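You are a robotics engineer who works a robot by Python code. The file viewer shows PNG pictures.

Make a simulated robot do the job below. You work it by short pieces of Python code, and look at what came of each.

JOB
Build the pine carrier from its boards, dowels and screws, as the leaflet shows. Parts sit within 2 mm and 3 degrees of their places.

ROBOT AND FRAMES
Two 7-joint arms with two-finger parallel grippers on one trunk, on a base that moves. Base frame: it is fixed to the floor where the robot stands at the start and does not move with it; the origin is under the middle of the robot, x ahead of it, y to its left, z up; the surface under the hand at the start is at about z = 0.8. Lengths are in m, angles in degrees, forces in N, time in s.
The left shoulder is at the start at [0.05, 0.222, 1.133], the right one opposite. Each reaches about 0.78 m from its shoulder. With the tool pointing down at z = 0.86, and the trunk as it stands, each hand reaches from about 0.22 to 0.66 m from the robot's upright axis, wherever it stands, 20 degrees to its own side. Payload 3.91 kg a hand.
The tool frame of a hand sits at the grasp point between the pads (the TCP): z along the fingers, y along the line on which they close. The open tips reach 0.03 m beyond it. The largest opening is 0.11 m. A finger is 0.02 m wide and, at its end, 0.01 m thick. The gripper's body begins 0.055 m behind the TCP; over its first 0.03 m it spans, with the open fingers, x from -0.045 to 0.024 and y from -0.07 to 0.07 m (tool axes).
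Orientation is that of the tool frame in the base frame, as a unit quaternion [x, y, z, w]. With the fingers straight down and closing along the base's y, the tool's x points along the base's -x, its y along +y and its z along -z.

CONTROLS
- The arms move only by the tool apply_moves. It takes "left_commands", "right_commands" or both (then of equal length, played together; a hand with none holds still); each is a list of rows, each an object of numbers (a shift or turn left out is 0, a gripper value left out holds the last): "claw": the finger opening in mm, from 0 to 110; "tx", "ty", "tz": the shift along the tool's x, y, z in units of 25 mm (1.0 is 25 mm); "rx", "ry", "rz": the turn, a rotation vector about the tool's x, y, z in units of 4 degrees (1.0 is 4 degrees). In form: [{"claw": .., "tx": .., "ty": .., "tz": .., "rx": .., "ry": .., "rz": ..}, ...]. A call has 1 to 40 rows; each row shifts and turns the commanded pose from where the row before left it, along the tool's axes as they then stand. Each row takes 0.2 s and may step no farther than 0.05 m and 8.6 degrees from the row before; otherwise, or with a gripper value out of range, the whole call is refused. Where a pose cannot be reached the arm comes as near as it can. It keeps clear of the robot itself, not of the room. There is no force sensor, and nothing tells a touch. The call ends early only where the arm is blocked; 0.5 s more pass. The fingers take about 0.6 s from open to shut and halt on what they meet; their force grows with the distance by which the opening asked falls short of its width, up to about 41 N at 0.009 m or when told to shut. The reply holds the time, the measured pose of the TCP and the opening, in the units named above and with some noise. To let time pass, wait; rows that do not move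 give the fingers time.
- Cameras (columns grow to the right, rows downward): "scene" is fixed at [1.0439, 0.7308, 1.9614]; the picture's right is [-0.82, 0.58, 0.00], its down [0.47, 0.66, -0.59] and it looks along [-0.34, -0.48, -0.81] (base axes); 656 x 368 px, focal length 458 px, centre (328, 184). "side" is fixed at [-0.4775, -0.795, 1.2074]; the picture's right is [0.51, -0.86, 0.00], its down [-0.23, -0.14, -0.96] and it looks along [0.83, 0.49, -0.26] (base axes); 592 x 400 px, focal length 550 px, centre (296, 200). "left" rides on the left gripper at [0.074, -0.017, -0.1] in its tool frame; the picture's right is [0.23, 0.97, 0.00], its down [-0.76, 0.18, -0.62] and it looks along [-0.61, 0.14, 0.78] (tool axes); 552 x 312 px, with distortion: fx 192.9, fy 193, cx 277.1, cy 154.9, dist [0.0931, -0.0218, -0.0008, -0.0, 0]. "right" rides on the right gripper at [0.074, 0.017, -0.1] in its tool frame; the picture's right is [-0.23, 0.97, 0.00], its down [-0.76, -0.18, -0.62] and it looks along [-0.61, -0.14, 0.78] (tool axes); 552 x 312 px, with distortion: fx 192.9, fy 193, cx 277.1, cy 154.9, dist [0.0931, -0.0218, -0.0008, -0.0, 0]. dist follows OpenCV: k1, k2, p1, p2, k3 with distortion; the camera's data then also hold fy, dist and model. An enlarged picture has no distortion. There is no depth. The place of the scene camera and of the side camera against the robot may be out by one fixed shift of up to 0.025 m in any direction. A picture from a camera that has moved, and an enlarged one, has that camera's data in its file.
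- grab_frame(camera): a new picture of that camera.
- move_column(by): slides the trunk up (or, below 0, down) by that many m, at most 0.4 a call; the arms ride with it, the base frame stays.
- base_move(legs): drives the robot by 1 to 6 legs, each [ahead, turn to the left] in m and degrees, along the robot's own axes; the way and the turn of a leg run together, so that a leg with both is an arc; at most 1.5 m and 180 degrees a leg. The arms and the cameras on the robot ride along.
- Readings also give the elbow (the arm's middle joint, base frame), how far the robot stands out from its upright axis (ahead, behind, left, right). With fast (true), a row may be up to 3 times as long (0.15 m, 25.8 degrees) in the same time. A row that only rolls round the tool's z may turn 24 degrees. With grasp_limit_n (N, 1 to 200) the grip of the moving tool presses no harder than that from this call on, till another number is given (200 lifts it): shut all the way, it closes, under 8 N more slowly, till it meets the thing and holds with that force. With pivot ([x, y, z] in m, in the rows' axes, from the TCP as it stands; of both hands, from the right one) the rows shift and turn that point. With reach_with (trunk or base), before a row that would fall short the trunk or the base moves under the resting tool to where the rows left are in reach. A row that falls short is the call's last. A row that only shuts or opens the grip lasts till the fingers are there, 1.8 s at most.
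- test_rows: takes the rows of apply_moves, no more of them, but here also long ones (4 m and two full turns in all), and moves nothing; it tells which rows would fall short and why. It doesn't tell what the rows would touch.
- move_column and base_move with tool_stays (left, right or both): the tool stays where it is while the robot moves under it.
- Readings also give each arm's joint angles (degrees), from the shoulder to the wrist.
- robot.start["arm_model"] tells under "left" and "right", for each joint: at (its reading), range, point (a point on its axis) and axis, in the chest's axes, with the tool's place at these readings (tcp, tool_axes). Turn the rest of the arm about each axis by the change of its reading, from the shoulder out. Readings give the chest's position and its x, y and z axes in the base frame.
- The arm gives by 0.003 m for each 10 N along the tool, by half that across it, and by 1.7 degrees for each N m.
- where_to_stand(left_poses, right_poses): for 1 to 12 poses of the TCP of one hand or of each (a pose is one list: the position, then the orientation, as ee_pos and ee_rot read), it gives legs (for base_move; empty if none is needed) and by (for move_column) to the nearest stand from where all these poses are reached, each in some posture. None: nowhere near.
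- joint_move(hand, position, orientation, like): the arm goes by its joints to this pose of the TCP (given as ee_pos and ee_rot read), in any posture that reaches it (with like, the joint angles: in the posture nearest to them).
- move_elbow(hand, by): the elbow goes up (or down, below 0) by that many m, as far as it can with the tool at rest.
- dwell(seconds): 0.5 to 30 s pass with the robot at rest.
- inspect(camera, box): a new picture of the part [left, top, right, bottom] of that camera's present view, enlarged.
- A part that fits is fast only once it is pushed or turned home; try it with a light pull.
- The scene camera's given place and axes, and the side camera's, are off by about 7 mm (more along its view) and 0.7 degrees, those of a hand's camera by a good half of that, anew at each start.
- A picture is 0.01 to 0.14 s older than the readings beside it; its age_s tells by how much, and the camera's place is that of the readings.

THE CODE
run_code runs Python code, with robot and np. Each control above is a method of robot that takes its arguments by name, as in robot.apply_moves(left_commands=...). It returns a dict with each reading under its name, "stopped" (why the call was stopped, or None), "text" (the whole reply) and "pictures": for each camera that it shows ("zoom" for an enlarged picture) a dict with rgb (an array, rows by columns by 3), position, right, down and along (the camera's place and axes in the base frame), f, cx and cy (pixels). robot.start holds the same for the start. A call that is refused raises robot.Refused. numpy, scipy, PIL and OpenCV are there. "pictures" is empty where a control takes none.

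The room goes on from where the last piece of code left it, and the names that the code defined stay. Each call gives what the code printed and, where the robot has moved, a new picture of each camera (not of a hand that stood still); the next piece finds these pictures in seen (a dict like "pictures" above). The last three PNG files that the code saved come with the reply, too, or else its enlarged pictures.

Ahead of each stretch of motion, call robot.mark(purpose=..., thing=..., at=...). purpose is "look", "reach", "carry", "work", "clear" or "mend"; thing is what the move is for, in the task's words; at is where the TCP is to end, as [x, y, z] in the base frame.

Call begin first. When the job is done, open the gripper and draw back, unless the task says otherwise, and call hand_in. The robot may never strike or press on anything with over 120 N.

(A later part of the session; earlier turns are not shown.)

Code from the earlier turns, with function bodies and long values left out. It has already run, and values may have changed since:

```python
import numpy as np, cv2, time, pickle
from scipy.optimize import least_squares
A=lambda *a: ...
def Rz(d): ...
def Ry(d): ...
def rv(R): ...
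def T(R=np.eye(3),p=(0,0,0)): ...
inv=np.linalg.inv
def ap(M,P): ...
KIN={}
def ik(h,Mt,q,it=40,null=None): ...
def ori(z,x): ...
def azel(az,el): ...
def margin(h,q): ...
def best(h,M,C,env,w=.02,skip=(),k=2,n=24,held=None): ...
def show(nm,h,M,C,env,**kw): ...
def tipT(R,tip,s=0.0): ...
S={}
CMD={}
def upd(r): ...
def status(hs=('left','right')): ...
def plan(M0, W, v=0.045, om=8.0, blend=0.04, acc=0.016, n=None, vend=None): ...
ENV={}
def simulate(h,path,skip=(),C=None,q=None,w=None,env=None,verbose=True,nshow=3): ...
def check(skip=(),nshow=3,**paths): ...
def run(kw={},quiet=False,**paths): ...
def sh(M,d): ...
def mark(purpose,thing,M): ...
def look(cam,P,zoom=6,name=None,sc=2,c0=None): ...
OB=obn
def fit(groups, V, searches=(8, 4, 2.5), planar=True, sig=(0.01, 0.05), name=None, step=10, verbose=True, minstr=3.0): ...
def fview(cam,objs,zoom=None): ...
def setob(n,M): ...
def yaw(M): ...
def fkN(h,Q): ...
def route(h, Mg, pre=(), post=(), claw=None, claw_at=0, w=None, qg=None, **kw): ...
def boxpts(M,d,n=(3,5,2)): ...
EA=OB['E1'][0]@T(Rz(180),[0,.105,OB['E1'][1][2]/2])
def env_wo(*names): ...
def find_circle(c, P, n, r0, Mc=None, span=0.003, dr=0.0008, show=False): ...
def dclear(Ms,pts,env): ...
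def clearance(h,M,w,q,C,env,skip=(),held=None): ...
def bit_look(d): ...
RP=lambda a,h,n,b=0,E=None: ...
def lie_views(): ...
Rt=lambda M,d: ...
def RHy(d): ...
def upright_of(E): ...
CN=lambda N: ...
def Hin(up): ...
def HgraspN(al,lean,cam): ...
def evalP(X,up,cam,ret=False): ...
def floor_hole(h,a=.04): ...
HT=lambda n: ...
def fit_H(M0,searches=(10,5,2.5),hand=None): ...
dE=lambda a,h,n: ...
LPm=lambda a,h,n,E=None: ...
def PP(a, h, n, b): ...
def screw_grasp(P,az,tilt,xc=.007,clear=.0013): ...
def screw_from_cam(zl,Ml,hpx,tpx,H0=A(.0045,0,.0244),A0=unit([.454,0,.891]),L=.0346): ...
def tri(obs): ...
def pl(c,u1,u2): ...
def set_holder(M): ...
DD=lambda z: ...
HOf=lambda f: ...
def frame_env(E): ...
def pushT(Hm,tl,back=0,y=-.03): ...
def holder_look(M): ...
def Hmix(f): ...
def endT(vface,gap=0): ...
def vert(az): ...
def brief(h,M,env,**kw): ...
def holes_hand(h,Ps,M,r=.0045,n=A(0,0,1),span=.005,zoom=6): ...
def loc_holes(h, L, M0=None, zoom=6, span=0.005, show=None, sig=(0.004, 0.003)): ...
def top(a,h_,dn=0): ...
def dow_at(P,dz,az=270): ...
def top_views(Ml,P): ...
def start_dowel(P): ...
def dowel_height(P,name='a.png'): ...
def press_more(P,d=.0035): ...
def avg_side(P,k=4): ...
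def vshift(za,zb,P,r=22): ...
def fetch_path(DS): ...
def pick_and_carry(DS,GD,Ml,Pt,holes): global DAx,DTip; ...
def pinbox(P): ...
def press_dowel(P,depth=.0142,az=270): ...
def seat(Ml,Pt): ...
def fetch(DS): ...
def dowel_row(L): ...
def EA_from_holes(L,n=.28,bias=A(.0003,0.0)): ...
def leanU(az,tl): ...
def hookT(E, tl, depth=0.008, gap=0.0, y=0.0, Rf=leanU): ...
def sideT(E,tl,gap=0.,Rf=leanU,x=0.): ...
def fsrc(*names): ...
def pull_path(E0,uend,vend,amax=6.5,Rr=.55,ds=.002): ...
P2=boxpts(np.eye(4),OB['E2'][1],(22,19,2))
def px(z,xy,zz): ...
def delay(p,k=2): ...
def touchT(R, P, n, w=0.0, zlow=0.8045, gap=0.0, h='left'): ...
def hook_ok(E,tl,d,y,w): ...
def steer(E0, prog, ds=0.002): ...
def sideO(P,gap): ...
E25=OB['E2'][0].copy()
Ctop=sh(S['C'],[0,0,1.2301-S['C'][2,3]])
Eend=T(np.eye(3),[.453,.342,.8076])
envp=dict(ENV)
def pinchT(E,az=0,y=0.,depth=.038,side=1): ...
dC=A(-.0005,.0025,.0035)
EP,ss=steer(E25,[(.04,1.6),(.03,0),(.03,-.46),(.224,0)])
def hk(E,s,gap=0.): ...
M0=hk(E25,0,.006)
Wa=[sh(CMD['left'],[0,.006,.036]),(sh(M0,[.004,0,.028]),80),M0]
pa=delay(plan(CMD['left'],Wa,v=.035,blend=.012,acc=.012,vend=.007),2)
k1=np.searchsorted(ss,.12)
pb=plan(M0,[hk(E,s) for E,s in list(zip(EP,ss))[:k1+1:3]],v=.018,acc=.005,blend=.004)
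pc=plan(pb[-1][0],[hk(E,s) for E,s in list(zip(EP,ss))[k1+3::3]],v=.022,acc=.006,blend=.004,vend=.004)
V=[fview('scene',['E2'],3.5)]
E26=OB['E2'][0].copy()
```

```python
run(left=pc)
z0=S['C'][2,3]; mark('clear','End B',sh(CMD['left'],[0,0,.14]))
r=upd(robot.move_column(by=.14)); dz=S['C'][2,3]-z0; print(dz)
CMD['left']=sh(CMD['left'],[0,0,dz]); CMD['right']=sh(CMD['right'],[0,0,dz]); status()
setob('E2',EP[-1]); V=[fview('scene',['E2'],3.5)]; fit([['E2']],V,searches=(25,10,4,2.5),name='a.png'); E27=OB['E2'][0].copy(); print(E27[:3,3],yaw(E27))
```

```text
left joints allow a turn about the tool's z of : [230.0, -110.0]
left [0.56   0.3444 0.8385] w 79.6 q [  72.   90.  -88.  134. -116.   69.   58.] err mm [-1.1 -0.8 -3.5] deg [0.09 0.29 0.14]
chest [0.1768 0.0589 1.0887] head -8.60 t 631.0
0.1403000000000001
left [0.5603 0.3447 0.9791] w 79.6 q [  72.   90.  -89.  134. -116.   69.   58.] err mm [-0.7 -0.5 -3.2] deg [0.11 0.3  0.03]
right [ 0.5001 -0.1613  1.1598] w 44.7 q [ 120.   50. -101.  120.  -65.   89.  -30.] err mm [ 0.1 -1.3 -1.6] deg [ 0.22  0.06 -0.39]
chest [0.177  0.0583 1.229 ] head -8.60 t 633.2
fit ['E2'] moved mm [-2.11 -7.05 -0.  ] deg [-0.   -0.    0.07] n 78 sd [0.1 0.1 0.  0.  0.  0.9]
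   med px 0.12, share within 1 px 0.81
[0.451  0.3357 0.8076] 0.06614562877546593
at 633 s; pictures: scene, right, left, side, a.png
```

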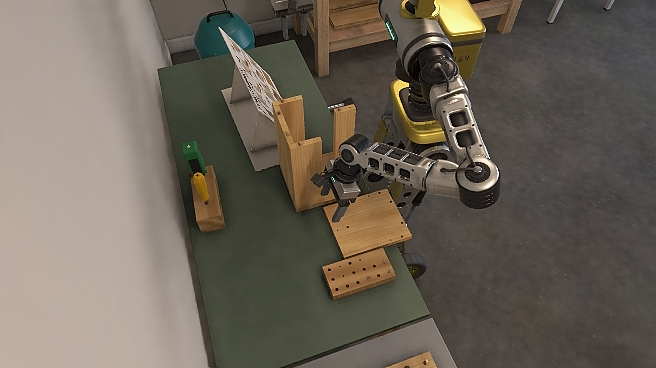

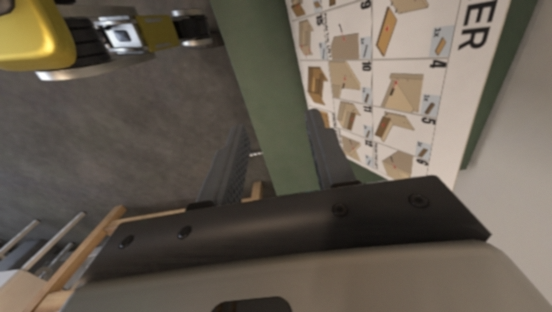

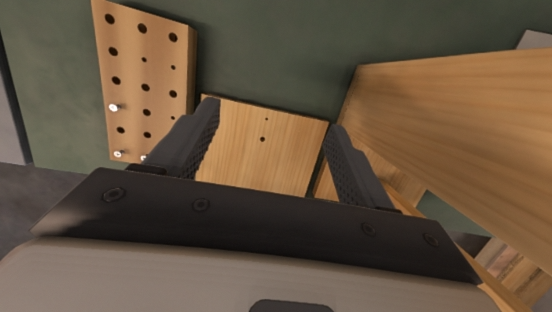

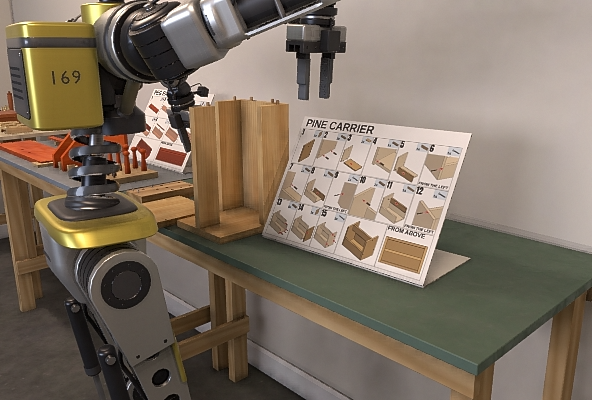

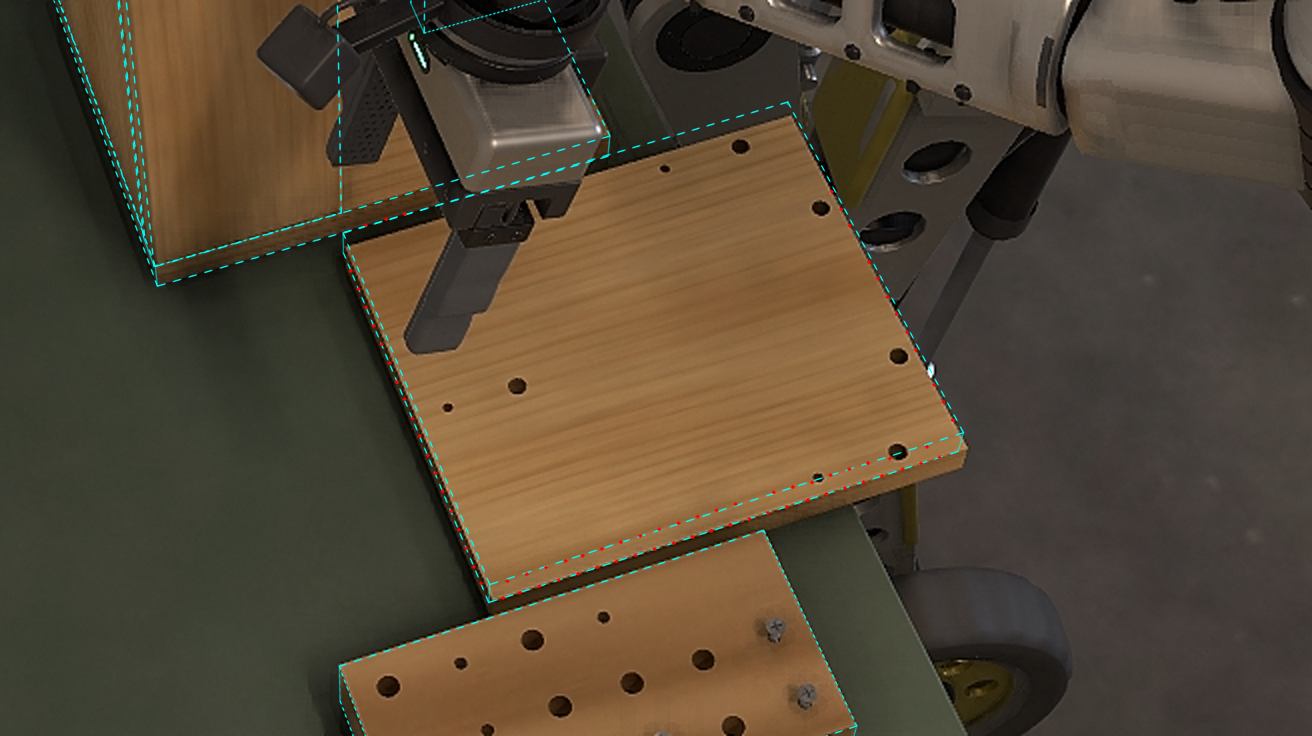

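```python
setob('E2',EP[-1]); fit([['E2']],V,searches=(5,3,2.5),name='a.png'); E27=OB['E2'][0].copy(); print(E27[:3,3],yaw(E27))
# E2 frame: x=h, z=inner face normal.  Final pose on the tower:
def E2fin(gap=0.): return EA@T(ori([0,0,-1],[0,1,0]),[0,.105,.2878+gap])
print(E2fin().round(3))
GR=inv(E2fin())@EA@T(ori([1,0,0],[0,-1,0]),[-.075,.108,.2878]); print('R grasp in board frame',GR.round(3))
GL=inv(E27)@pinchT(E27,0,0,.038,1); print(GL.round(3))
show('R place','right',E2fin()@GR,S['C'],ENV,w=.016,k=3)
show('R place flipped','right',E2fin()@GR@T(Rz(180)),S['C'],ENV,w=.016,k=3)
```

```text
fit ['E2'] moved mm [-2.12  0.25 -0.  ] deg [-0.   -0.    0.03] n 83 sd [0.1 0.1 0.  0.  0.  0.8]
   med px 0.13, share within 1 px 0.80
[0.451  0.343  0.8076] 0.02797238370183318
[[-1.     0.006  0.     0.532]
 [ 0.006  1.    -0.     0.146]
 [-0.    -0.    -1.     1.103]
 [ 0.     0.     0.     1.   ]]
R grasp in board frame [[-1.    -0.    -0.     0.003]
 [ 0.    -0.     1.    -0.075]
 [ 0.     1.     0.    -0.   ]
 [ 0.     0.     0.     1.   ]]
[[-0.    -0.     1.    -0.097]
 [ 1.     0.    -0.     0.   ]
 [ 0.     1.     0.    -0.   ]
 [ 0.     0.     0.     1.   ]]
R place right 
    0.041 [  85.   37. -109.  112.   29.   27.  -45.] (0.0402, 'body', 'S1') elbow [ 0.41 -0.37  1.2 ]
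    0.041 [  84.   37. -108.  112.   27.   27.  -43.] (0.0402, 'body', 'S1') elbow [ 0.41 -0.37  1.2 ]
    0.041 [  84.   37. -108.  112.   26.   27.  -43.] (0.0402, 'body', 'S1') elbow [ 0.41 -0.37  1.2 ]
R place flipped right 
    0.041 [ 33.  26. -47. 112. 112. -46.  31.] (0.0402, 'body', 'S1') elbow [ 0.33 -0.31  1.01]
    0.041 [  85.   37. -109.  112.   29.   27.  135.] (0.0402, 'body', 'S1') elbow [ 0.42 -0.37  1.2 ]
    0.041 [  85.   37. -109.  112.   28.   27.  135.] (0.0402, 'body', 'S1') elbow [ 0.41 -0.37  1.2 ]
at 633 s; pictures: a.png
```

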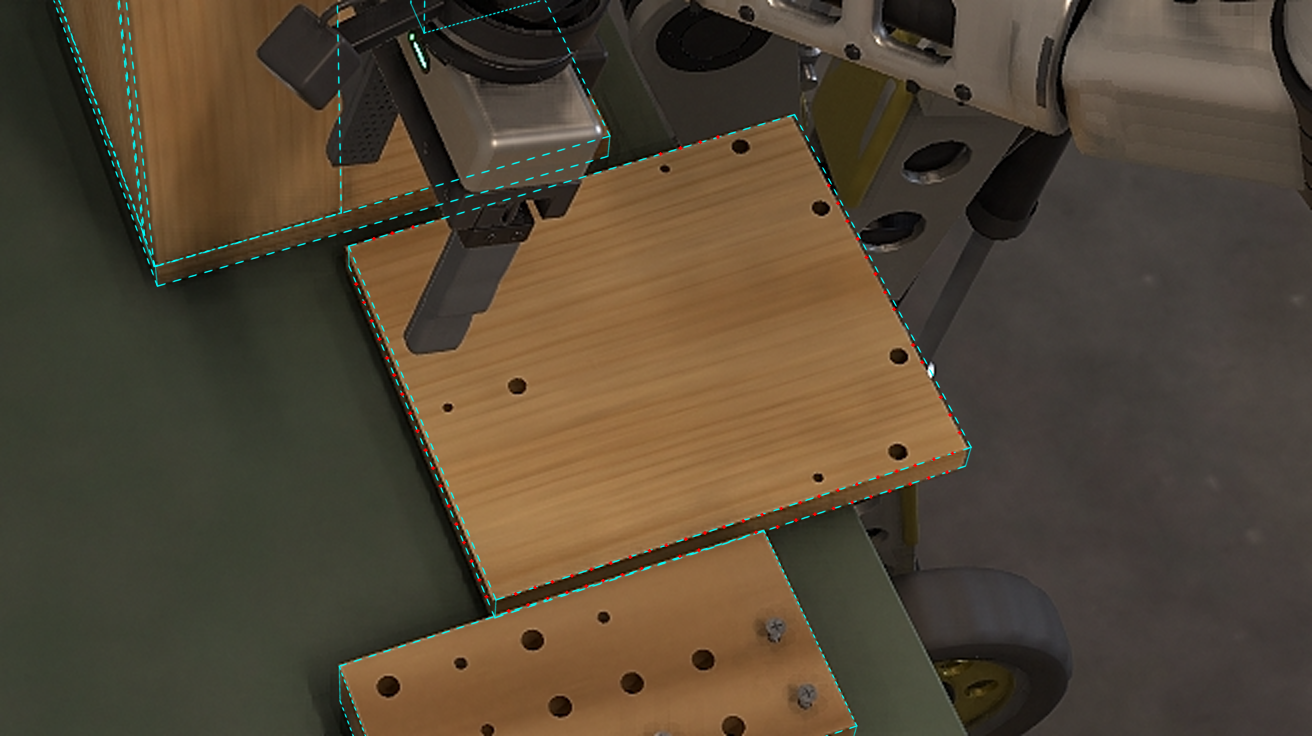

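```python
EH=[(-.097,.04,.004),(-.097,-.04,.004),(-.077,.082,.004),(-.077,-.082,.004),(.06,0,.004),(.091,0,.00225),(-.041,.082,.00225),(-.041,-.082,.00225)]
def E2_holes(E,idx,side=1,span=.004):
    o=[];P=[]
    for i in idx:
        x,y,r_=EH[i]; Pw=ap(E,[x,y,side*.0078]); zc=look('scene',Pw,6); Pc,rr,sc=find_circle(zc,Pw,E[:3,2]*side,r_,span=span,dr=.0005); o.append(ap(inv(E),Pc)[:2]); P.append((x,y)); print(i,((o[-1]-(x,y))*1e3).round(2),'r %.2f sc %.2f'%(rr*1e3,sc))
    o=np.array(o); P=np.array(P); s=least_squares(lambda x:(P@Rz(x[2])[:2,:2].T+x[:2]-o).ravel()*1e3,[0,0,0]); x=s.x; print('shift',(x[:2]*1e3).round(2),'deg %.2f'%x[2],'res',np.abs(s.fun).max().round(2))
    return E@T(Rz(x[2]),[x[0],x[1],0])
E27=E2_holes(EP[-1],[0,1,2,3,4]); setob('E2',E27); print(E27[:3,3],yaw(E27))
GL=inv(E27)@pinchT(E27,0,0,.038,1)
envh=env_wo('E2'); res=[]
qL0=np.radians([40,40,-80,120,-70,-30,60]); qR0=np.radians([85,37,-109,112,29,27,135])
for u in (.60,.65,.70):
  for v in (.04,.10,.16):
    for az in (-25,-40,-55):
      for z_ in (1.19,1.25):
        E=T(Rz(az),[u,v,z_]); 
        bl=best('left',E@GL,S['C'],envh,.016,k=1,n=6); br=best('right',E@GR,S['C'],envh,.05,k=1,n=6)
        if bl and br: res.append((min(bl[0][0],br[0][0]),u,v,az,z_,round(bl[0][0],3),bl[0][1],round(br[0][0],3),br[0][1]))
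res.sort(key=lambda a:-a[0])
for r_ in res[:16]: print(r_[1:])
```

```text
0 [-0.7   0.38] r 3.70 sc 0.96
1 [-0.62  0.38] r 3.70 sc 0.90
2 [-0.74  0.42] r 3.70 sc 0.99
3 [-0.58  0.46] r 3.70 sc 0.95
4 [-0.78  0.5 ] r 3.75 sc 1.01
shift [-0.68  0.48] deg 0.05 res 0.1
[0.4524 0.3432 0.8076] 0.04569720088890085
(0.7, 0.16, -55, 1.25, np.float64(0.037), array([ -7.,  75.,  20., 126., -55.,  24.,  53.]), np.float64(0.05), array([ 60.,   8., -59., 117.,   6., -59., 138.]))
(0.7, 0.1, -55, 1.25, np.float64(0.028), array([ 33.,  79., -24., 130., -87.,  14.,  86.]), np.float64(0.042), array([ 62.,  21., -58., 123.,  13., -54., 141.]))
(0.7, 0.04, -55, 1.25, np.float64(0.025), array([ 112.,   73., -109.,  132.,   -8.,  -12.,   14.]), np.float64(0.034), array([ 57.,  31., -49., 127.,  23., -49., 133.]))
(0.65, 0.16, -55, 1.25, np.float64(0.017), array([-31.,  70.,  45., 136., -59.,  25.,  59.]), np.float64(0.035), array([ 54.,   5., -57., 127.,   2., -68., 134.]))
(0.7, 0.04, -55, 1.19, np.float64(0.015), array([ 34.,  64., -36., 131.,  46., -17., -63.]), np.float64(0.023), array([  24.,    4.,  -24.,  127., -153.,   55.,  -92.]))
(0.7, 0.16, -55, 1.19, np.float64(0.038), array([ -7.,  62.,  16., 125., -63.,  29.,  48.]), np.float64(0.009), array([ 21., -17., -36., 117.,   5., -53.,  87.]))
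(0.7, 0.16, -40, 1.19, np.float64(0.007), array([-11.,  56.,  16., 140.,  55., -27., -78.]), np.float64(0.016), array([ 48.,  14., -51., 111.,  31., -36., 109.]))
(0.7, 0.16, -40, 1.25, np.float64(0.006), array([ 149.,  -17.,  140.,  141.,  -51., -104.,  126.]), np.float64(0.05), array([ 67.,  20., -61., 112.,  30., -36., 130.]))
(0.65, 0.04, -55, 1.19, np.float64(0.004), array([ 65.,  78., -74., 142., -14., -17.,   4.]), np.float64(0.013), array([  17.,    4.,  -25.,  137., -156.,   60.,  -91.]))
(0.7, 0.04, -40, 1.19, np.float64(0.004), array([ 28.,  48., -32., 142.,  12., -45., -44.]), np.float64(0.05), array([ 106.,   44., -117.,  117.,  124.,   22.,   61.]))
(0.7, 0.1, -55, 1.19, np.float64(0.015), array([ 19.,  77., -22., 130., -75.,   6.,  64.]), np.float64(0.004), array([ 19., -13., -27., 123.,  17., -58.,  78.]))
(0.65, 0.04, -55, 1.25, np.float64(0.003), array([ 98.,  79., -92., 142.,  11., -18.,  -6.]), np.float64(0.012), array([  43.,   22.,  -37.,  138., -157.,   62.,  -59.]))
(0.7, 0.04, -40, 1.25, np.float64(0.003), array([ 70.,  63., -62., 143.,  14., -48., -18.]), np.float64(0.05), array([ 118.,   43., -119.,  117.,  130.,   18.,   66.]))
(0.7, 0.1, -40, 1.19, np.float64(0.002), array([ 38.,  78., -46., 143.,  -5., -29.,  -7.]), np.float64(0.047), array([  43.,   21.,  -43.,  115., -134.,   36.,  -84.]))
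(0.7, 0.1, -40, 1.25, np.float64(0.001), array([ 62.,  80., -55., 143.,  17., -32., -16.]), np.float64(0.048), array([ 123.,   30., -123.,  116.,  -38.,  -28., -119.]))
(0.65, 0.1, -55, 1.25, np.float64(0.001), array([ 154.,  -13.,  146.,  140.,  -64., -105.,  120.]), np.float64(0.021), array([ 52.,  16., -51., 134.,  11., -65., 132.]))
at 633 s; pictures: 1825_zoom.png, 1826_zoom.png, 1827_zoom.png
```

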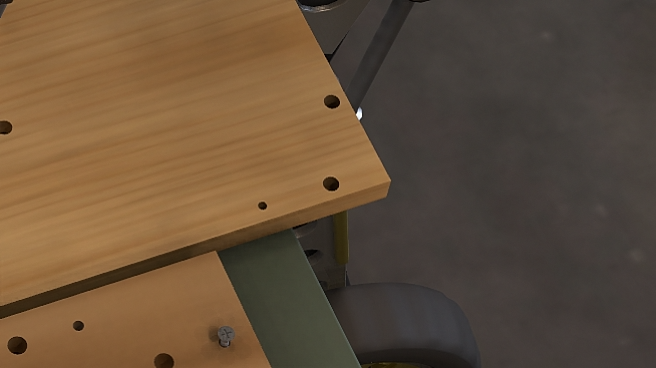

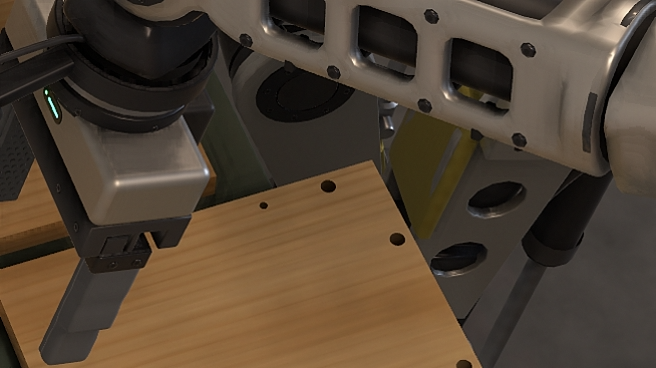

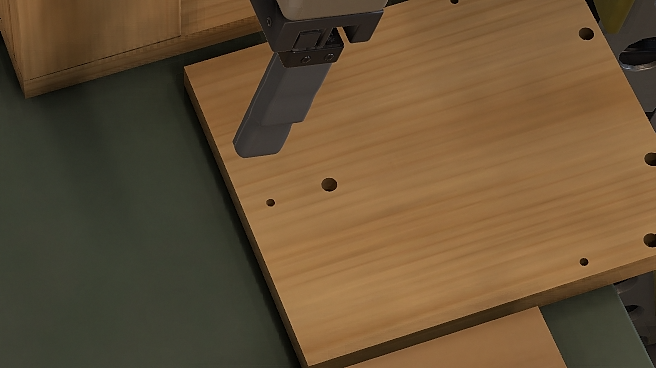

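```python
import time; t0=time.time()
res=[]; P2c=boxpts(np.eye(4),OB['E2'][1],(6,6,2))
def evalq(h,M,q0,w,held=None):
    q,e=ik(h,inv(S['C'])@M,np.radians(q0),40)
    if e>5e-4: return -1,None
    cl=clearance(h,M,w,q,S['C'],envh,held=held)[0][0]
    return min(cl,.05,margin(h,q).min()/500),np.degrees(q).round()
for u in (.58,.63,.68,.73):
  for v in (.02,.08,.14):
    for az in (-30,-45,-60):
      for pt in (0,30,55,80):
       for z_ in (1.20,1.24):
        E=T(Rz(az)@Ry(pt),[u,v,z_])
        sl,ql=evalq('left',E@GL,[100,60,-90,120,-60,40,40],.016,ap(inv(GL),P2c))
        if sl<.025: continue
        sr,qr=evalq('right',E@GR,[85,37,-100,112,29,-10,135-pt],.05)
        if sr<.025: continue
        res.append((round(min(sl,sr),3),u,v,az,pt,z_,ql,qr))
res.sort(key=lambda a:-a[0]+.05*np.hypot(a[1]-.532,a[2]-.146))
for r_ in res[:25]: print(r_)
print(time.time()-t0)
```

```text
(0.05, 0.68, 0.02, -30, 55, 1.24, array([ 139.,   30., -102.,  100.,  -73.,   73.,  139.]), array([ 69.,  50., -63., 113., 116., -18., 112.]))
(0.05, 0.73, 0.08, -30, 55, 1.2, array([ 132.,   40., -104.,  101.,  -79.,   70.,  130.]), array([ 65.,  34., -63., 100., 105., -18., 113.]))
(0.05, 0.73, 0.08, -30, 55, 1.24, array([ 135.,   38., -102.,   95.,  -74.,   75.,  127.]), array([ 74.,  35., -67., 100., 106., -17., 119.]))
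(0.05, 0.73, 0.02, -30, 55, 1.24, array([ 135.,   28., -104.,   90.,  -73.,   72.,  131.]), array([ 67.,  41., -57., 100., 118., -26., 105.]))
(np.float64(0.049), 0.73, 0.02, -45, 30, 1.24, array([ 128.,   51., -103.,  117.,  -97.,   44.,  132.]), array([ 65.,  42., -57., 114.,  49., -24., 148.]))
(0.049, 0.73, 0.02, -45, 55, 1.2, array([ 128.,   34., -103.,   93.,  -71.,   65.,  113.]), array([ 41.,  28., -34., 114.,  56., -36., 144.]))
(np.float64(0.047), 0.73, 0.08, -45, 30, 1.24, array([125.,  63., -99., 119., -90.,  47., 119.]), array([ 60.,  28., -52., 113.,  38., -34., 149.]))
(np.float64(0.046), 0.73, 0.14, -45, 30, 1.24, array([121.,  73., -93., 118., -82.,  50., 105.]), array([ 58.,  15., -52., 109.,  29., -40., 149.]))
(np.float64(0.047), 0.73, 0.02, -45, 30, 1.2, array([ 123.,   53., -105.,  121., -106.,   41.,  138.]), array([ 56.,  40., -54., 114.,  47., -22., 142.]))
(0.043, 0.68, 0.08, -30, 55, 1.2, array([ 135.,   43., -101.,  112.,  -78.,   73.,  138.]), array([ 77.,  43., -81., 113.,  81.,  -4., 146.]))
(np.float64(0.039), 0.63, 0.14, -30, 55, 1.24, array([139.,  55., -93., 117., -71.,  84., 135.]), array([ 47.,  18., -42., 123.,  53., -44., 153.]))
(np.float64(0.043), 0.73, 0.08, -45, 30, 1.2, array([ 121.,   65., -101.,  123.,  -98.,   43.,  123.]), array([ 52.,  27., -51., 113.,  36., -31., 143.]))
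(0.038, 0.63, 0.08, -30, 55, 1.2, array([138.,  45., -98., 120., -77.,  75., 146.]), array([ 49.,  39., -50., 125.,  67., -25., 147.]))
(np.float64(0.043), 0.73, 0.02, -45, 55, 1.24, array([ 131.,   32., -101.,   87.,  -68.,   70.,  110.]), array([ 48.,  29., -35., 114.,  56., -39., 150.]))
(np.float64(0.039), 0.63, 0.02, -30, 55, 1.24, array([142.,  32., -99., 108., -71.,  75., 146.]), array([ 69.,  57., -64., 124., 103., -14., 127.]))
(np.float64(0.039), 0.63, 0.02, -30, 80, 1.24, array([ 137.,   14., -103.,   73.,  -52.,   96.,  126.]), array([ 80.,  59., -77., 125., 117.,  -8., 141.]))
(np.float64(0.042), 0.73, 0.02, -60, 30, 1.2, array([ 117.,   56., -100.,  111.,  -76.,   36.,   94.]), array([ 40.,  24., -41., 123.,  16., -47., 151.]))
(np.float64(0.04), 0.73, 0.14, -30, 55, 1.24, array([133.,  48., -99.,  98., -75.,  78., 121.]), array([ 84.,  28., -80.,  98.,  78.,  -7., 152.]))
(np.float64(0.04), 0.73, 0.14, -60, 0, 1.24, array([ 81.,  85., -78., 115.,  -7.,  21.,   8.]), array([ 69.,  13., -67., 114.,   2., -58., 152.]))
(np.float64(0.04), 0.73, 0.08, -60, 0, 1.24, array([ 78.,  76., -75., 119., -28.,  10.,  28.]), array([ 68.,  25., -65., 120.,   7., -53., 152.]))
(np.float64(0.035), 0.63, 0.08, -30, 55, 1.24, array([141.,  44., -97., 114., -71.,  79., 142.]), array([ 57.,  40., -51., 125.,  67., -27., 155.]))
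(0.035, 0.63, 0.08, -30, 80, 1.24, array([ 138.,   25., -102.,   82.,  -54.,   97.,  125.]), array([ 111.,   46., -112.,  125.,  124.,   15.,  145.]))
(np.float64(0.036), 0.68, 0.14, -60, 0, 1.24, array([ 90.,  93., -88., 126.,  -4.,  18.,   6.]), array([ 68.,  13., -69., 124.,   0., -68., 153.]))
(np.float64(0.038), 0.73, 0.14, -30, 80, 1.2, array([ 129.,   28., -106.,   68.,  -63.,   96.,  108.]), array([ 87.,  28., -92.,  98., 108.,   4., 149.]))
(np.float64(0.036), 0.68, 0.08, -30, 55, 1.24, array([ 138.,   41., -100.,  105.,  -74.,   77.,  134.]), array([ 85.,  43., -83., 113.,  80.,  -5., 154.]))
6.442518472671509
at 633 s; pictures: none, as the robot has not moved
```

```python
res=[]
for u in (.62,.66,.70,.74):
  for v in (.04,.09,.14):
    for az in (-5,-12,-20):
      for pt in (65,78,90):
       for z_ in (1.19,1.235):
        E=T(Rz(az)@Ry(pt),[u,v,z_])
        sl,ql=evalq('left',E@GL,[130,30,-100,90,-60,80,120],.016,ap(inv(GL),P2c))
        if sl<.025: continue
        sr,qr=evalq('right',E@GR,[95,37,-109,112,60,27,100-pt],.05)
        if sr<.025 or qr[5]<18: continue
        res.append((round(float(min(sl,sr)),3),u,v,az,pt,z_,ql,qr))
res.sort(key=lambda a:-a[0]+.05*np.hypot(a[1]-.532,a[2]-.146))
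for r_ in res[:20]: print(r_)
```

```text
at 633 s; pictures: none, as the robot has not moved
```

```python
for u,v,az,pt,z_ in [(.66,.09,-12,78,1.235),(.66,.09,-20,65,1.235),(.70,.09,-12,65,1.19),(.70,.09,-20,65,1.19),(.63,.08,-30,55,1.24),(.68,.14,-20,65,1.235),(.72,.14,-10,78,1.19)]:
    E=T(Rz(az)@Ry(pt),[u,v,z_]); print(u,v,az,pt,z_)
    print('   L',evalq('left',E@GL,[130,30,-100,90,-60,80,120],.016,ap(inv(GL),P2c)),best('left',E@GL,S['C'],envh,.016,k=1,n=8))
    print('   R',evalq('right',E@GR,[95,37,-109,112,60,27,100-pt],.05),best('right',E@GR,S['C'],envh,.05,k=1,n=8))
```

```text
0.66 0.09 -12 78 1.235
   L (np.float64(0.038519463848147), array([ 139.,   24., -106.,   79.,  -57.,   96.,  139.])) [(np.float64(0.04748551530832538), array([ 144.,   22., -115.,   79.,  -51.,   91.,  136.]), (0.176, 'elbow', 'chest'), array([0.45, 0.34, 1.45]))]
   R (0.05, array([ 68.,  35., -59.,  99., 135., -35., 113.])) [(np.float64(0.0504540665469677), array([  96.,   40.,  -97.,   99.,   11.,   28., -110.]), (0.1178, 'box', 'sheet'), array([ 0.41, -0.38,  1.25]))]
0.66 0.09 -20 65 1.235
   L (0.05, array([ 142.,   34., -104.,   98.,  -65.,   84.,  141.])) [(np.float64(0.0404234546695534), array([ 150.,   31., -115.,   98.,  -58.,   78.,  137.]), (0.1773, 'fore', 'head'), array([0.42, 0.39, 1.45]))]
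   R (0.05, array([ 68.,  38., -62., 108., 119., -24., 116.])) [(np.float64(0.05036200978249719), array([  92.,   43.,  -92.,  108.,    7.,   14., -120.]), (0.11, 'body', 'S1'), array([ 0.39, -0.39,  1.24]))]
0.7 0.09 -12 65 1.19
   L (0.0446, array([ 138.,   30., -110.,   96.,  -70.,   79.,  148.])) [(np.float64(0.04888386423760024), array([ 146.,   27., -121.,   96.,  -63.,   72.,  145.]), (0.1884, 'elbow', 'chest'), array([0.44, 0.37, 1.45]))]
   R (0.05, array([ 60.,  26., -52.,  86., 129., -45.,  93.])) [(np.float64(0.05054451388775474), array([ 70.,  31., -68.,  86., -30.,  38., -99.]), (0.0636, 'box', 'sheet'), array([ 0.42, -0.34,  1.15]))]
0.7 0.09 -20 65 1.19
   L (0.0352, array([ 136.,   33., -108.,   97.,  -70.,   78.,  139.])) [(np.float64(0.050269348326691894), array([ 143.,   31., -117.,   97.,  -64.,   72.,  136.]), (0.1976, 'elbow', 'chest'), array([0.44, 0.38, 1.43]))]
   R (0.05, array([ 60.,  32., -57.,  97., 123., -30., 102.])) [(np.float64(0.05047400995385528), array([ 69.,  35., -69.,  97., -39.,  24., -90.]), (0.0673, 'box', 'sheet'), array([ 0.41, -0.36,  1.14]))]
0.63 0.08 -30 55 1.24
   L (0.05, array([ 145.,   43., -101.,  114.,  -70.,   76.,  141.])) [(np.float64(0.028474225778827047), array([ 156.,   40., -114.,  114.,  -63.,   68.,  137.]), (0.1447, 'fore', 'head'), array([0.39, 0.43, 1.44]))]
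   R (np.float64(0.03821476495924789), array([ 104.,   48., -104.,  125.,  137.,   11.,  104.])) [(np.float64(0.0383788272242982), array([  86.,   49.,  -84.,  125.,   27.,   -9., -153.]), (0.1085, 'body', 'S1'), array([ 0.37, -0.41,  1.22]))]
0.68 0.14 -20 65 1.235
   L (0.05, array([ 142.,   41., -106.,   98.,  -67.,   86.,  134.])) [(np.float64(0.04547768286904037), array([ 147.,   39., -113.,   98.,  -63.,   82.,  132.]), (0.2095, 'fore', 'head'), array([0.42, 0.42, 1.43]))]
   R (0.05, array([ 73.,  30., -67., 101., 114., -20., 121.])) [(np.float64(0.050425486824294936), array([  91.,   33.,  -91.,  101.,    5.,   10., -119.]), (0.0802, 'body', 't0'), array([ 0.43, -0.35,  1.24]))]
0.72 0.14 -10 78 1.19
   L (0.0445, array([ 133.,   29., -110.,   77.,  -63.,   92.,  132.])) [(np.float64(0.05026661229792618), array([ 137.,   27., -117.,   77.,  -58.,   88.,  130.]), (0.1916, 'elbow', 'chest'), array([0.47, 0.36, 1.42]))]
   R (0.05, array([ 65.,  18., -57.,  76., 133., -44., 101.])) [(np.float64(0.05045922749185568), array([  89.,   23.,  -97.,   76.,   11.,   36., -115.]), (0.0605, 'body', 't0'), array([ 0.46, -0.31,  1.22]))]
at 633 s; pictures: none, as the robot has not moved
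```

```python
Mg=pinchT(E27,0,0,.038,1); Mpre=Mg@T(p=[0,0,-.052])
W=route('left',Mpre,qg=[-45,46,-52,91,-109,-88,55],w=.06,mg=.035)
W[1]=(W[1],44)
p=plan(CMD['left'],W,vend=.008)
check(left=p,nshow=5); Q,_=simulate('left',p,verbose=False)
for (m,c),q in zip(p,Q): print(m[:3,3].round(3),m[:3,2].round(2),np.degrees(q).round(),c)
```

```text
optpath left costs [0.071] len 0.52 q end [ -32.   48.  -73.   87. -104. -103.   54.]
left 24 rows; ik err 0.0 mm; limit margin (1, 6, 23); q end [ -17.   49.  -95.   87.  -93. -114.   52.] clear [(20, 'tip', 'E2', 23), (25, 'box', 'torso', 16), (31, 'body', 'S2', 2), (33, 'tip', 'S2', 9), (34, 'body', 'E2', 13)]
arm gap (0.367, 'wrist', 'cam', 3)
test_rows: every row is in reach 
[0.553 0.343 0.97 ] [ 0.25  0.   -0.97] [  71.   89.  -89.  134. -116.   69.   57.] None
[0.536 0.338 0.946] [ 0.18  0.01 -0.98] [  69.   87.  -92.  133. -116.   70.   56.] None
[0.514 0.318 0.915] [ 0.09 -0.02 -1.  ] [  66.   83.  -95.  132. -117.   68.   56.] 44
[0.503 0.282 0.898] [ 0.05 -0.14 -0.99] [  63.   79.  -96.  132. -116.   61.   58.] None
[0.502 0.26  0.894] [ 0.07 -0.26 -0.96] [  61.   79.  -96.  131. -115.   53.   60.] None
[0.503 0.247 0.895] [ 0.1  -0.37 -0.92] [  59.   81.  -96.  131. -114.   44.   61.] None
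[0.503 0.241 0.897] [ 0.15 -0.47 -0.87] [  57.   83.  -97.  131. -114.   35.   61.] None
[0.504 0.238 0.899] [ 0.2  -0.56 -0.8 ] [  55.   85.  -98.  131. -113.   25.   61.] None
[0.504 0.236 0.901] [ 0.26 -0.63 -0.73] [  53.   87. -100.  130. -113.   15.   61.] None
[0.503 0.235 0.901] [ 0.33 -0.69 -0.64] [  49.   87. -100.  129. -120.    4.   68.] None
[0.501 0.233 0.9  ] [ 0.4  -0.73 -0.55] [  36.   87.  -92.  127. -104.   -7.   52.] None
[0.497 0.232 0.9  ] [ 0.48 -0.75 -0.45] [  33.   86.  -95.  126. -104.  -19.   51.] None
[0.492 0.23  0.901] [ 0.56 -0.75 -0.36] [  29.   84.  -97.  125. -102.  -30.   48.] None
[0.48  0.229 0.904] [ 0.64 -0.72 -0.27] [  25.   82.  -99.  125. -100.  -42.   44.] None
[0.459 0.231 0.909] [ 0.73 -0.66 -0.19] [  20.   79. -101.  126.  -98.  -54.   39.] None
[0.43  0.24  0.913] [ 0.81 -0.57 -0.14] [  14.   77. -104.  126.  -99.  -67.   36.] None
[0.391 0.259 0.913] [ 0.88 -0.47 -0.11] [   7.   73. -108.  125. -102.  -81.   34.] None
[0.353 0.278 0.907] [ 0.92 -0.37 -0.09] [   1.   69. -110.  121. -104.  -93.   33.] None
[0.316 0.295 0.892] [ 0.96 -0.27 -0.08] [  -5.   63. -111.  114. -104. -104.   35.] None
[0.29  0.309 0.867] [ 0.98 -0.18 -0.09] [  -9.   57. -111.  106. -101. -111.   38.] None
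[0.282 0.322 0.84 ] [ 0.99 -0.11 -0.08] [ -18.   54.  -99.   98.  -99. -111.   44.] None
[0.287 0.333 0.821] [ 1.   -0.05 -0.05] [ -18.   51.  -97.   92.  -96. -113.   48.] None
[0.298 0.34  0.812] [ 1.   -0.02 -0.02] [ -17.   50.  -96.   89.  -94. -113.   51.] None
[0.303 0.343 0.808] [1. 0. 0.] [ -17.   49.  -95.   87.  -93. -114.   52.] None
at 633 s; pictures: scene, side
```

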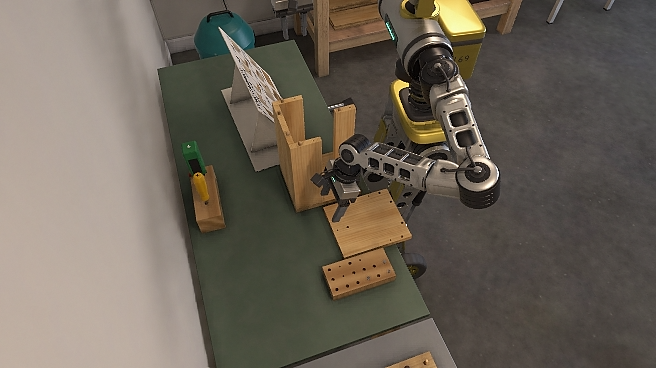

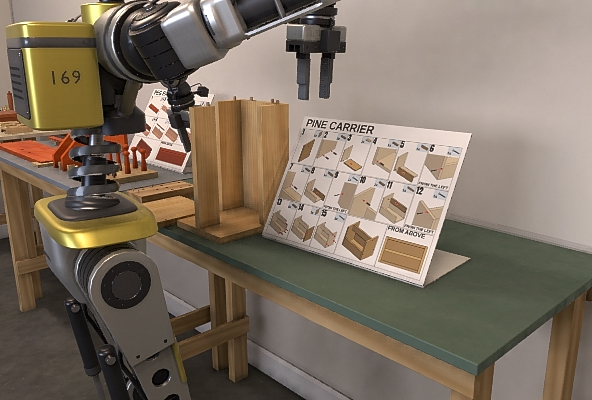

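```python
KO={'ko':(T(p=[.53,.145,.96]),A(.25,.20,.32))}
envk=dict(ENV); envk.update(KO)
Mpre=Mg@T(p=[0,0,-.048])
W=route('left',Mpre,qg=[-50,42,-42,88,-112,-92,55],w=.06,mg=.05,env=envk,via={.35:[.55,.37,.99]},lm=18,null=.5)
W[1]=(W[1],44)
p=plan(CMD['left'],W,vend=.008)
check(left=p,nshow=5); Q,_=simulate('left',p,verbose=False)
for (m,c),q in zip(p,Q): print(m[:3,3].round(3),m[:3,2].round(2),np.degrees(q).round(),c)
```

```text
optpath left costs [0.361] len 0.84 q end [ -39.   46.  -61.   88. -109.  -97.   55.]
left 35 rows; ik err 233.1 mm; limit margin (4, 2, 22); q end [  71.  143. -142.  130.   37.   30.  -77.] clear [(14, 'tip', 'E2', 16), (42, 'body', 'S2', 0), (49, 'body', 'E2', 25), (49, 'finger', 'E2', 13), (50, 'box', 'thigh', 34)]
arm gap (0.374, 'wrist', 'cam', 0)
test_rows: every row is in reach 
[0.556 0.348 0.979] [ 0.25  0.01 -0.97] [  72.   89.  -88.  133. -114.   71.   57.] None
[0.545 0.354 0.972] [ 0.15  0.03 -0.99] [  72.   89.  -88.  132. -110.   75.   55.] None
[0.53  0.362 0.962] [ 0.02  0.06 -1.  ] [  72.   87.  -89.  129. -105.   79.   52.] None
[0.515 0.371 0.952] [-0.11  0.09 -0.99] [  71.   85.  -90.  126. -101.   84.   50.] None
[0.492 0.377 0.941] [-0.24  0.12 -0.96] [ 70.  84. -91. 124. -98.  88.  49.] 44
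[0.462 0.381 0.928] [-0.36  0.16 -0.92] [ 67.  83. -94. 124. -97.  90.  49.] None
[0.427 0.384 0.914] [-0.47  0.19 -0.86] [ 64.  83. -97. 124. -96.  92.  48.] None
[0.386 0.39  0.899] [-0.56  0.21 -0.8 ] [  60.   83. -100.  126.  -97.   91.   48.] None
[0.345 0.397 0.884] [-0.62  0.21 -0.76] [  56.   84. -104.  127.  -99.   88.   46.] None
[0.308 0.407 0.864] [-0.6   0.21 -0.77] [  52.   87. -108.  129. -106.   81.   47.] None
[0.28  0.42  0.837] [-0.5   0.2  -0.84] [  46.   90. -113.  130. -120.   69.   50.] None
[0.265 0.429 0.821] [-0.39  0.16 -0.91] [  42.   94. -117.  131. -132.   57.   55.] None
[0.275 0.427 0.825] [-0.3   0.07 -0.95] [  43.   99. -117.  132. -133.   49.   53.] None
[0.291 0.423 0.836] [-0.22 -0.03 -0.97] [  43.  104. -116.  133. -130.   42.   49.] None
[0.307 0.419 0.846] [-0.13 -0.12 -0.98] [  44.  109. -115.  133. -125.   34.   45.] None
[0.323 0.415 0.857] [-0.03 -0.21 -0.98] [  43.  112. -113.  133. -118.   26.   39.] None
[0.339 0.41  0.867] [ 0.07 -0.29 -0.96] [  41.  114. -111.  132. -108.   17.   30.] None
[0.355 0.406 0.878] [ 0.17 -0.36 -0.92] [  35.  115. -108.  131.  -81.    8.    6.] None
[0.371 0.402 0.888] [ 0.27 -0.42 -0.86] [  53.  120. -120.  130.  -59.   12.  -18.] None
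[0.387 0.398 0.899] [ 0.37 -0.47 -0.8 ] [  67.  125. -128.  129.  -52.   17.  -26.] None
[0.403 0.394 0.909] [ 0.47 -0.51 -0.72] [  77.  130. -132.  128.  -47.   22.  -31.] None
[0.413 0.388 0.918] [ 0.56 -0.54 -0.63] [  86.  135. -137.  127.  -43.   25.  -35.] None
[0.408 0.379 0.919] [ 0.63 -0.57 -0.53] [  93.  143. -142.  126.  -39.   31.  -41.] None
[0.395 0.368 0.917] [ 0.69 -0.59 -0.42] [  89.  143. -142.  125.  -24.   34.  -53.] None
[0.382 0.357 0.915] [ 0.74 -0.6  -0.31] [  86.  143. -142.  125.  -13.   37.  -61.] None
[0.367 0.346 0.914] [ 0.78 -0.59 -0.19] [  82.  143. -142.  126.   -6.   42.  -65.] None
[0.348 0.336 0.914] [ 0.82 -0.57 -0.09] [  78.  143. -142.  126.    1.   46.  -68.] None
[0.317 0.328 0.908] [ 0.85 -0.53 -0.05] [  72.  143. -142.  127.    5.   49.  -67.] None
[0.285 0.328 0.885] [ 0.89 -0.45 -0.08] [  67.  143. -142.  127.    8.   47.  -65.] None
[0.272 0.332 0.855] [ 0.94 -0.33 -0.11] [  66.  143. -142.  128.   13.   41.  -64.] None
[0.277 0.336 0.831] [ 0.97 -0.22 -0.1 ] [  67.  143. -142.  128.   18.   36.  -66.] None
[0.288 0.339 0.818] [ 0.99 -0.13 -0.07] [  69.  143. -142.  129.   25.   33.  -69.] None
[0.297 0.342 0.811] [ 1.   -0.06 -0.04] [  70.  143. -142.  129.   30.   31.  -73.] None
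[0.304 0.343 0.809] [ 1.   -0.02 -0.01] [  70.  143. -142.  130.   34.   30.  -76.] None
[0.307 0.343 0.808] [1. 0. 0.] [  71.  143. -142.  130.   37.   30.  -77.] None
at 633 s; pictures: scene, side
```

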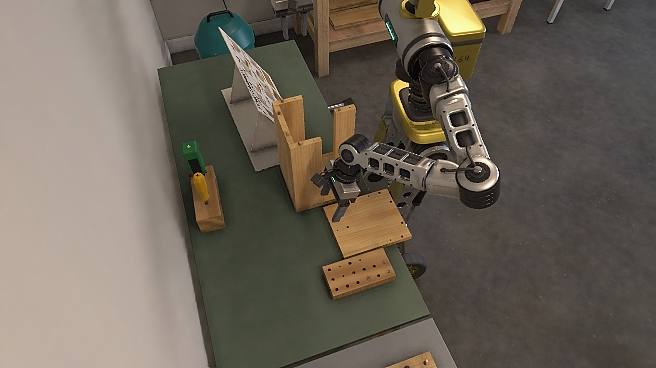

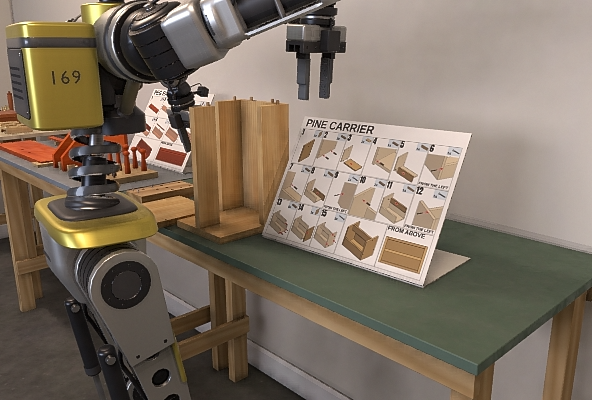

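```python
def tab(h,p,q=None,step=1):
    Q,_=simulate(h,p,verbose=False,q=q)
    for (m,c),q in list(zip(p,Q))[::step]: print(m[:3,3].round(3),m[:3,2].round(2),np.degrees(q).round(),c if c is not None else '')
    return Q
W=route('left',Mpre,qg=[-45,45,-49,88,69,92,-124],w=.06,mg=.045,env=envk,lm=15)
W[1]=(W[1],44)
p=plan(CMD['left'],W,vend=.008)
check(left=p,nshow=5); Q=tab('left',p)
```

```text
optpath left costs [0.174] len 0.53 q end [ -35.   47.  -67.   88.   74.  100. -126.]
left 38 rows; ik err 0.0 mm; limit margin (0, 3, 24); q end [ -14.   49.  -99.   88.   89.  115. -128.] clear [(17, 'tip', 'E2', 37), (40, 'tip', 'torso', 16), (41, 'body', 'S2', 0), (41, 'tip', 'thigh', 18), (45, 'cam', 'E2', 24)]
arm gap (0.376, 'wrist', 'cam', 0)
test_rows: every row is in reach 
[0.56  0.346 0.979] [ 0.25 -0.02 -0.97] [  72.   89.  -88.  133. -112.   70.   55.] 
[0.557 0.346 0.973] [ 0.16 -0.05 -0.99] [  73.   88.  -88.  129. -106.   71.   50.] 
[0.552 0.347 0.965] [ 0.04 -0.09 -1.  ] [ 73.  86. -88. 124. -98.  73.  43.] 
[0.548 0.348 0.957] [-0.09 -0.12 -0.99] [ 72.  84. -88. 119. -91.  76.  36.] 
[0.54  0.348 0.948] [-0.21 -0.17 -0.96] [ 71.  82. -89. 114. -84.  78.  30.] 44
[0.527 0.346 0.94 ] [-0.32 -0.23 -0.92] [ 70.  81. -90. 110. -78.  79.  23.] 
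[0.514 0.344 0.932] [-0.42 -0.28 -0.86] [ 68.  80. -91. 107. -72.  81.  16.] 
[0.495 0.343 0.926] [-0.51 -0.34 -0.79] [ 66.  79. -92. 105. -66.  82.  10.] 
[0.471 0.341 0.921] [-0.58 -0.4  -0.71] [ 63.  80. -94. 104. -61.  83.   2.] 
[0.439 0.338 0.92 ] [-0.62 -0.48 -0.62] [ 60.  83. -95. 105. -56.  82.  -5.] 
[0.396 0.33  0.926] [-0.62 -0.56 -0.55] [ 56.  88. -97. 111. -51.  77. -11.] 
[0.363 0.322 0.92 ] [-0.53 -0.65 -0.54] [  52.   94. -101.  117.  -49.   67.  -16.] 
[0.348 0.318 0.906] [-0.42 -0.69 -0.59] [  49.   98. -105.  121.  -48.   56.  -18.] 
[0.334 0.314 0.892] [-0.3  -0.72 -0.63] [  47.  100. -109.  124.  -47.   44.  -22.] 
[0.319 0.309 0.878] [-0.18 -0.73 -0.66] [  46.  102. -116.  126.  -42.   32.  -29.] 
[0.305 0.305 0.864] [-0.05 -0.72 -0.69] [  49.  102. -127.  127.  -32.   21.  -43.] 
[0.292 0.304 0.84 ] [ 0.01 -0.64 -0.77] [  56.   99. -140.  129.  -26.    7.  -51.] 
[0.285 0.305 0.817] [-0.01 -0.54 -0.84] [  40.   92. -128.  129.  -15.   -5.  -61.] 
[0.276 0.311 0.807] [-0.05 -0.55 -0.83] [  45.   91. -134.  126.  -27.   -2.  -53.] 
[0.272 0.314 0.814] [-0.08 -0.65 -0.76] [  57.   93. -146.  122.   -8.   10.  -76.] 
[0.269 0.313 0.823] [-0.08 -0.74 -0.67] [  56.   92. -145.  118.   -1.   21.  -86.] 
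[0.267 0.309 0.834] [-0.07 -0.82 -0.57] [  54.   91. -145.  115.    6.   31.  -96.] 
[0.264 0.306 0.844] [-0.02 -0.89 -0.46] [  50.   88. -146.  112.   15.   41. -107.] 
[0.259 0.307 0.85 ] [ 0.06 -0.93 -0.37] [  45.   84. -146.  108.   26.   51. -118.] 
[0.255 0.308 0.852] [ 0.17 -0.94 -0.29] [  38.   79. -147.  105.   36.   62. -126.] 
[0.255 0.309 0.85 ] [ 0.29 -0.93 -0.24] [  32.   75. -145.  102.   44.   71. -130.] 
[0.258 0.312 0.845] [ 0.4  -0.89 -0.21] [  26.   71. -144.   99.   51.   80. -133.] 
[0.263 0.316 0.839] [ 0.52 -0.84 -0.18] [  20.   67. -141.   96.   58.   87. -133.] 
[0.269 0.321 0.834] [ 0.62 -0.77 -0.15] [  16.   64. -139.   94.   63.   94. -133.] 
[0.273 0.326 0.828] [ 0.72 -0.68 -0.13] [  11.   61. -136.   92.   69.  100. -133.] 
[0.277 0.33  0.822] [ 0.81 -0.58 -0.11] [   8.   58. -133.   90.   75.  105. -132.] 
[0.282 0.334 0.817] [ 0.88 -0.46 -0.09] [   4.   55. -130.   89.   80.  110. -131.] 
[0.286 0.338 0.812] [ 0.94 -0.34 -0.07] [   2.   52. -126.   88.   85.  115. -130.] 
[0.292 0.341 0.81 ] [ 0.97 -0.23 -0.05] [  -4.   52. -116.   87.   86.  114. -129.] 
[0.298 0.342 0.809] [ 0.99 -0.14 -0.03] [  -9.   51. -108.   87.   87.  114. -128.] 
[0.303 0.342 0.808] [ 1.   -0.07 -0.01] [ -12.   50. -103.   87.   87.  114. -128.] 
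[0.306 0.343 0.808] [ 1.   -0.02 -0.  ] [ -14.   50.  -99.   88.   88.  114. -128.] 
[0.307 0.343 0.808] [1. 0. 0.] [ -14.   49.  -99.   88.   89.  115. -128.]
at 633 s; pictures: scene, side
```

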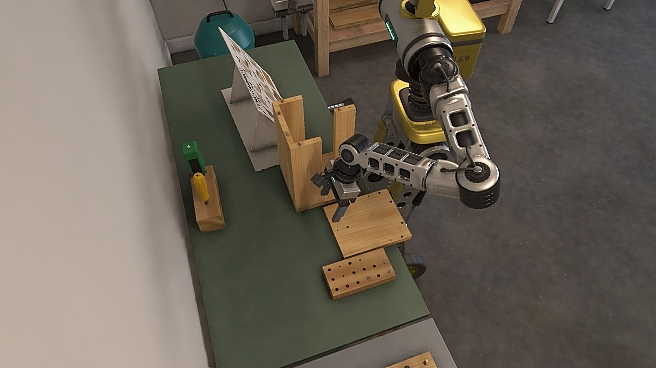

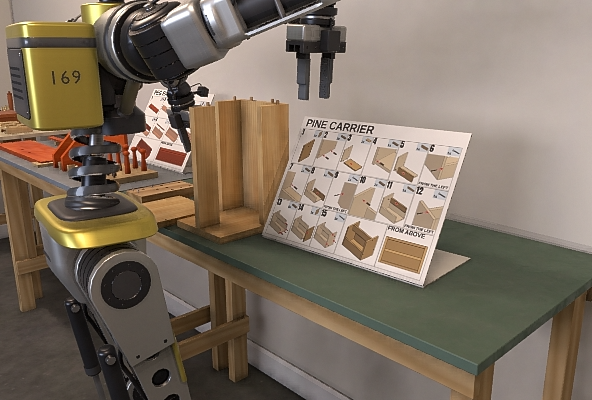

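```python
def bez(h,q0,qm,q1,n=14):
    t=np.linspace(0,1,n+1)[:,None]; Q=(1-t)**2*q0+2*t*(1-t)*qm+t*t*q1; R,tt,P,_=fkN(h,Q); return Q,[S['C']@T(R[i],tt[i]) for i in range(n+1)]
def bez_search(h,q0,q1s,env,w,held=None,N=400,sig=25,mg=.05,seed=0,keep=6,extra=None):
    rng=np.random.default_rng(seed); out=[]
    def cost(qm,q1):
        Q,Ms=bez(h,q0,qm,q1,10); cl=A([clearance(h,m,w,q,S['C'],env,held=held)[0][0] for m,q in zip(Ms,Q)]); need=np.minimum(mg,np.minimum(cl[0]+.015*np.arange(11),cl[-1]+.015*np.arange(11)[::-1]))
        L=sum(np.linalg.norm(a[:3,3]-b[:3,3])+.12*np.linalg.norm(rv(a[:3,:3].T@b[:3,:3])) for a,b in zip(Ms,Ms[1:])); m=min(margin(h,q).min() for q in Q[2:])
        R,t,P,Ax=fkN(h,(Q[1:]+Q[:-1])/2); J=np.concatenate([np.cross(Ax,t[:,None]-P),Ax*.25],2); nv=np.linalg.svd(J)[0][:,:,6]; nul=np.abs((nv*np.diff(Q,axis=0)).sum(1)).sum()
        return L+12*np.maximum(need-cl,0).sum()+.03*max(0,14-m)+.35*nul+(extra(Q,Ms) if extra else 0)
    for q1 in q1s:
        qm=(q0+q1)/2; c=cost(qm,q1); s=sig
        for i in range(N//len(q1s)):
            qn=qm+np.radians(rng.normal(0,s,7))*(rng.random(7)<.5); cn=cost(qn,q1)
            if cn<c: qm,c=qn,cn
            s=max(5,s*.988)
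        out.append((c,qm,q1))
    out.sort(key=lambda a:a[0]); return out
t0=time.time()
q1s=[ik('left',inv(S['C'])@Mpre,np.radians(q),60)[0] for q in ([-48,43,-45,88,-112,-92,55],[-36,47,-65,88,-105,-100,54])]
o=bez_search('left',S['leftq'],q1s,envk,.06,N=500); print([round(a[0],3) for a in o],time.time()-t0)
Qb,Ms=bez('left',S['leftq'],o[0][1],o[0][2]); W=Ms[1:-1]+[Mpre]; W[1]=(W[1],44)
p=plan(CMD['left'],W,vend=.008); check(left=p,nshow=5); Q=tab('left',p)
```

```text
[np.float64(1.815), np.float64(2.049)] 35.412654876708984
left 23 rows; ik err 232.6 mm; limit margin (1, 2, 11); q end [  75.  145. -142.  128.   26.   29.  -68.] clear [(16, 'tip', 'E2', 21), (45, 'body', 'S2', 0), (50, 'box', 'thigh', 22), (55, 'box', 'torso', 22), (59, 'tip', 'block', 4)]
arm gap (0.381, 'wrist', 'cam', 0)
test_rows: every row is in reach 
[0.549 0.348 0.973] [ 0.27 -0.02 -0.96] [  71.   92.  -89.  135. -116.   67.   59.] 
[0.525 0.355 0.955] [ 0.23 -0.05 -0.97] [  69.   95.  -92.  136. -115.   63.   61.] 
[0.491 0.363 0.931] [ 0.17 -0.1  -0.98] [  65.  100.  -96.  137. -115.   55.   62.] 
[0.453 0.373 0.911] [ 0.12 -0.15 -0.98] [  62.  105. -101.  137. -115.   48.   63.] 44
[0.414 0.385 0.901] [ 0.08 -0.19 -0.98] [  59.  111. -106.  138. -113.   42.   63.] 
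[0.376 0.397 0.898] [ 0.06 -0.23 -0.97] [  56.  117. -110.  138. -109.   36.   60.] 
[0.341 0.411 0.904] [ 0.05 -0.25 -0.97] [  53.  124. -113.  138. -102.   31.   54.] 
[0.31  0.425 0.917] [ 0.07 -0.28 -0.96] [  51.  132. -115.  138.  -89.   28.   43.] 
[0.292 0.439 0.934] [ 0.12 -0.32 -0.94] [  52.  140. -117.  136.  -71.   30.   26.] 
[0.288 0.446 0.944] [ 0.21 -0.38 -0.9 ] [  48.  142. -118.  133.  -46.   28.    3.] 
[0.289 0.45  0.945] [ 0.31 -0.43 -0.85] [  58.  146. -123.  129.  -41.   34.   -3.] 
[0.29  0.451 0.94 ] [ 0.42 -0.46 -0.78] [  60.  146. -129.  125.  -27.   36.  -18.] 
[0.29  0.452 0.931] [ 0.53 -0.47 -0.7 ] [  64.  146. -135.  121.  -15.   38.  -32.] 
[0.288 0.451 0.921] [ 0.63 -0.46 -0.62] [  69.  145. -142.  117.   -4.   41.  -45.] 
[0.286 0.448 0.908] [ 0.73 -0.43 -0.53] [  71.  145. -142.  115.   -1.   44.  -47.] 
[0.284 0.441 0.894] [ 0.81 -0.39 -0.44] [  72.  145. -142.  114.    2.   45.  -48.] 
[0.284 0.43  0.878] [ 0.88 -0.33 -0.34] [  73.  145. -142.  115.    5.   44.  -51.] 
[0.285 0.415 0.859] [ 0.94 -0.25 -0.24] [  74.  145. -142.  117.    9.   42.  -54.] 
[0.29  0.395 0.843] [ 0.97 -0.17 -0.16] [  74.  145. -142.  120.   13.   38.  -57.] 
[0.296 0.376 0.829] [ 0.99 -0.11 -0.09] [  74.  145. -142.  123.   18.   35.  -61.] 
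[0.302 0.359 0.818] [ 1.   -0.05 -0.05] [  74.  145. -142.  126.   22.   32.  -64.] 
[0.306 0.349 0.811] [ 1.   -0.02 -0.02] [  74.  145. -142.  127.   24.   30.  -66.] 
[0.307 0.343 0.808] [1. 0. 0.] [  75.  145. -142.  128.   26.   29.  -68.]
at 633 s; pictures: scene, side
```

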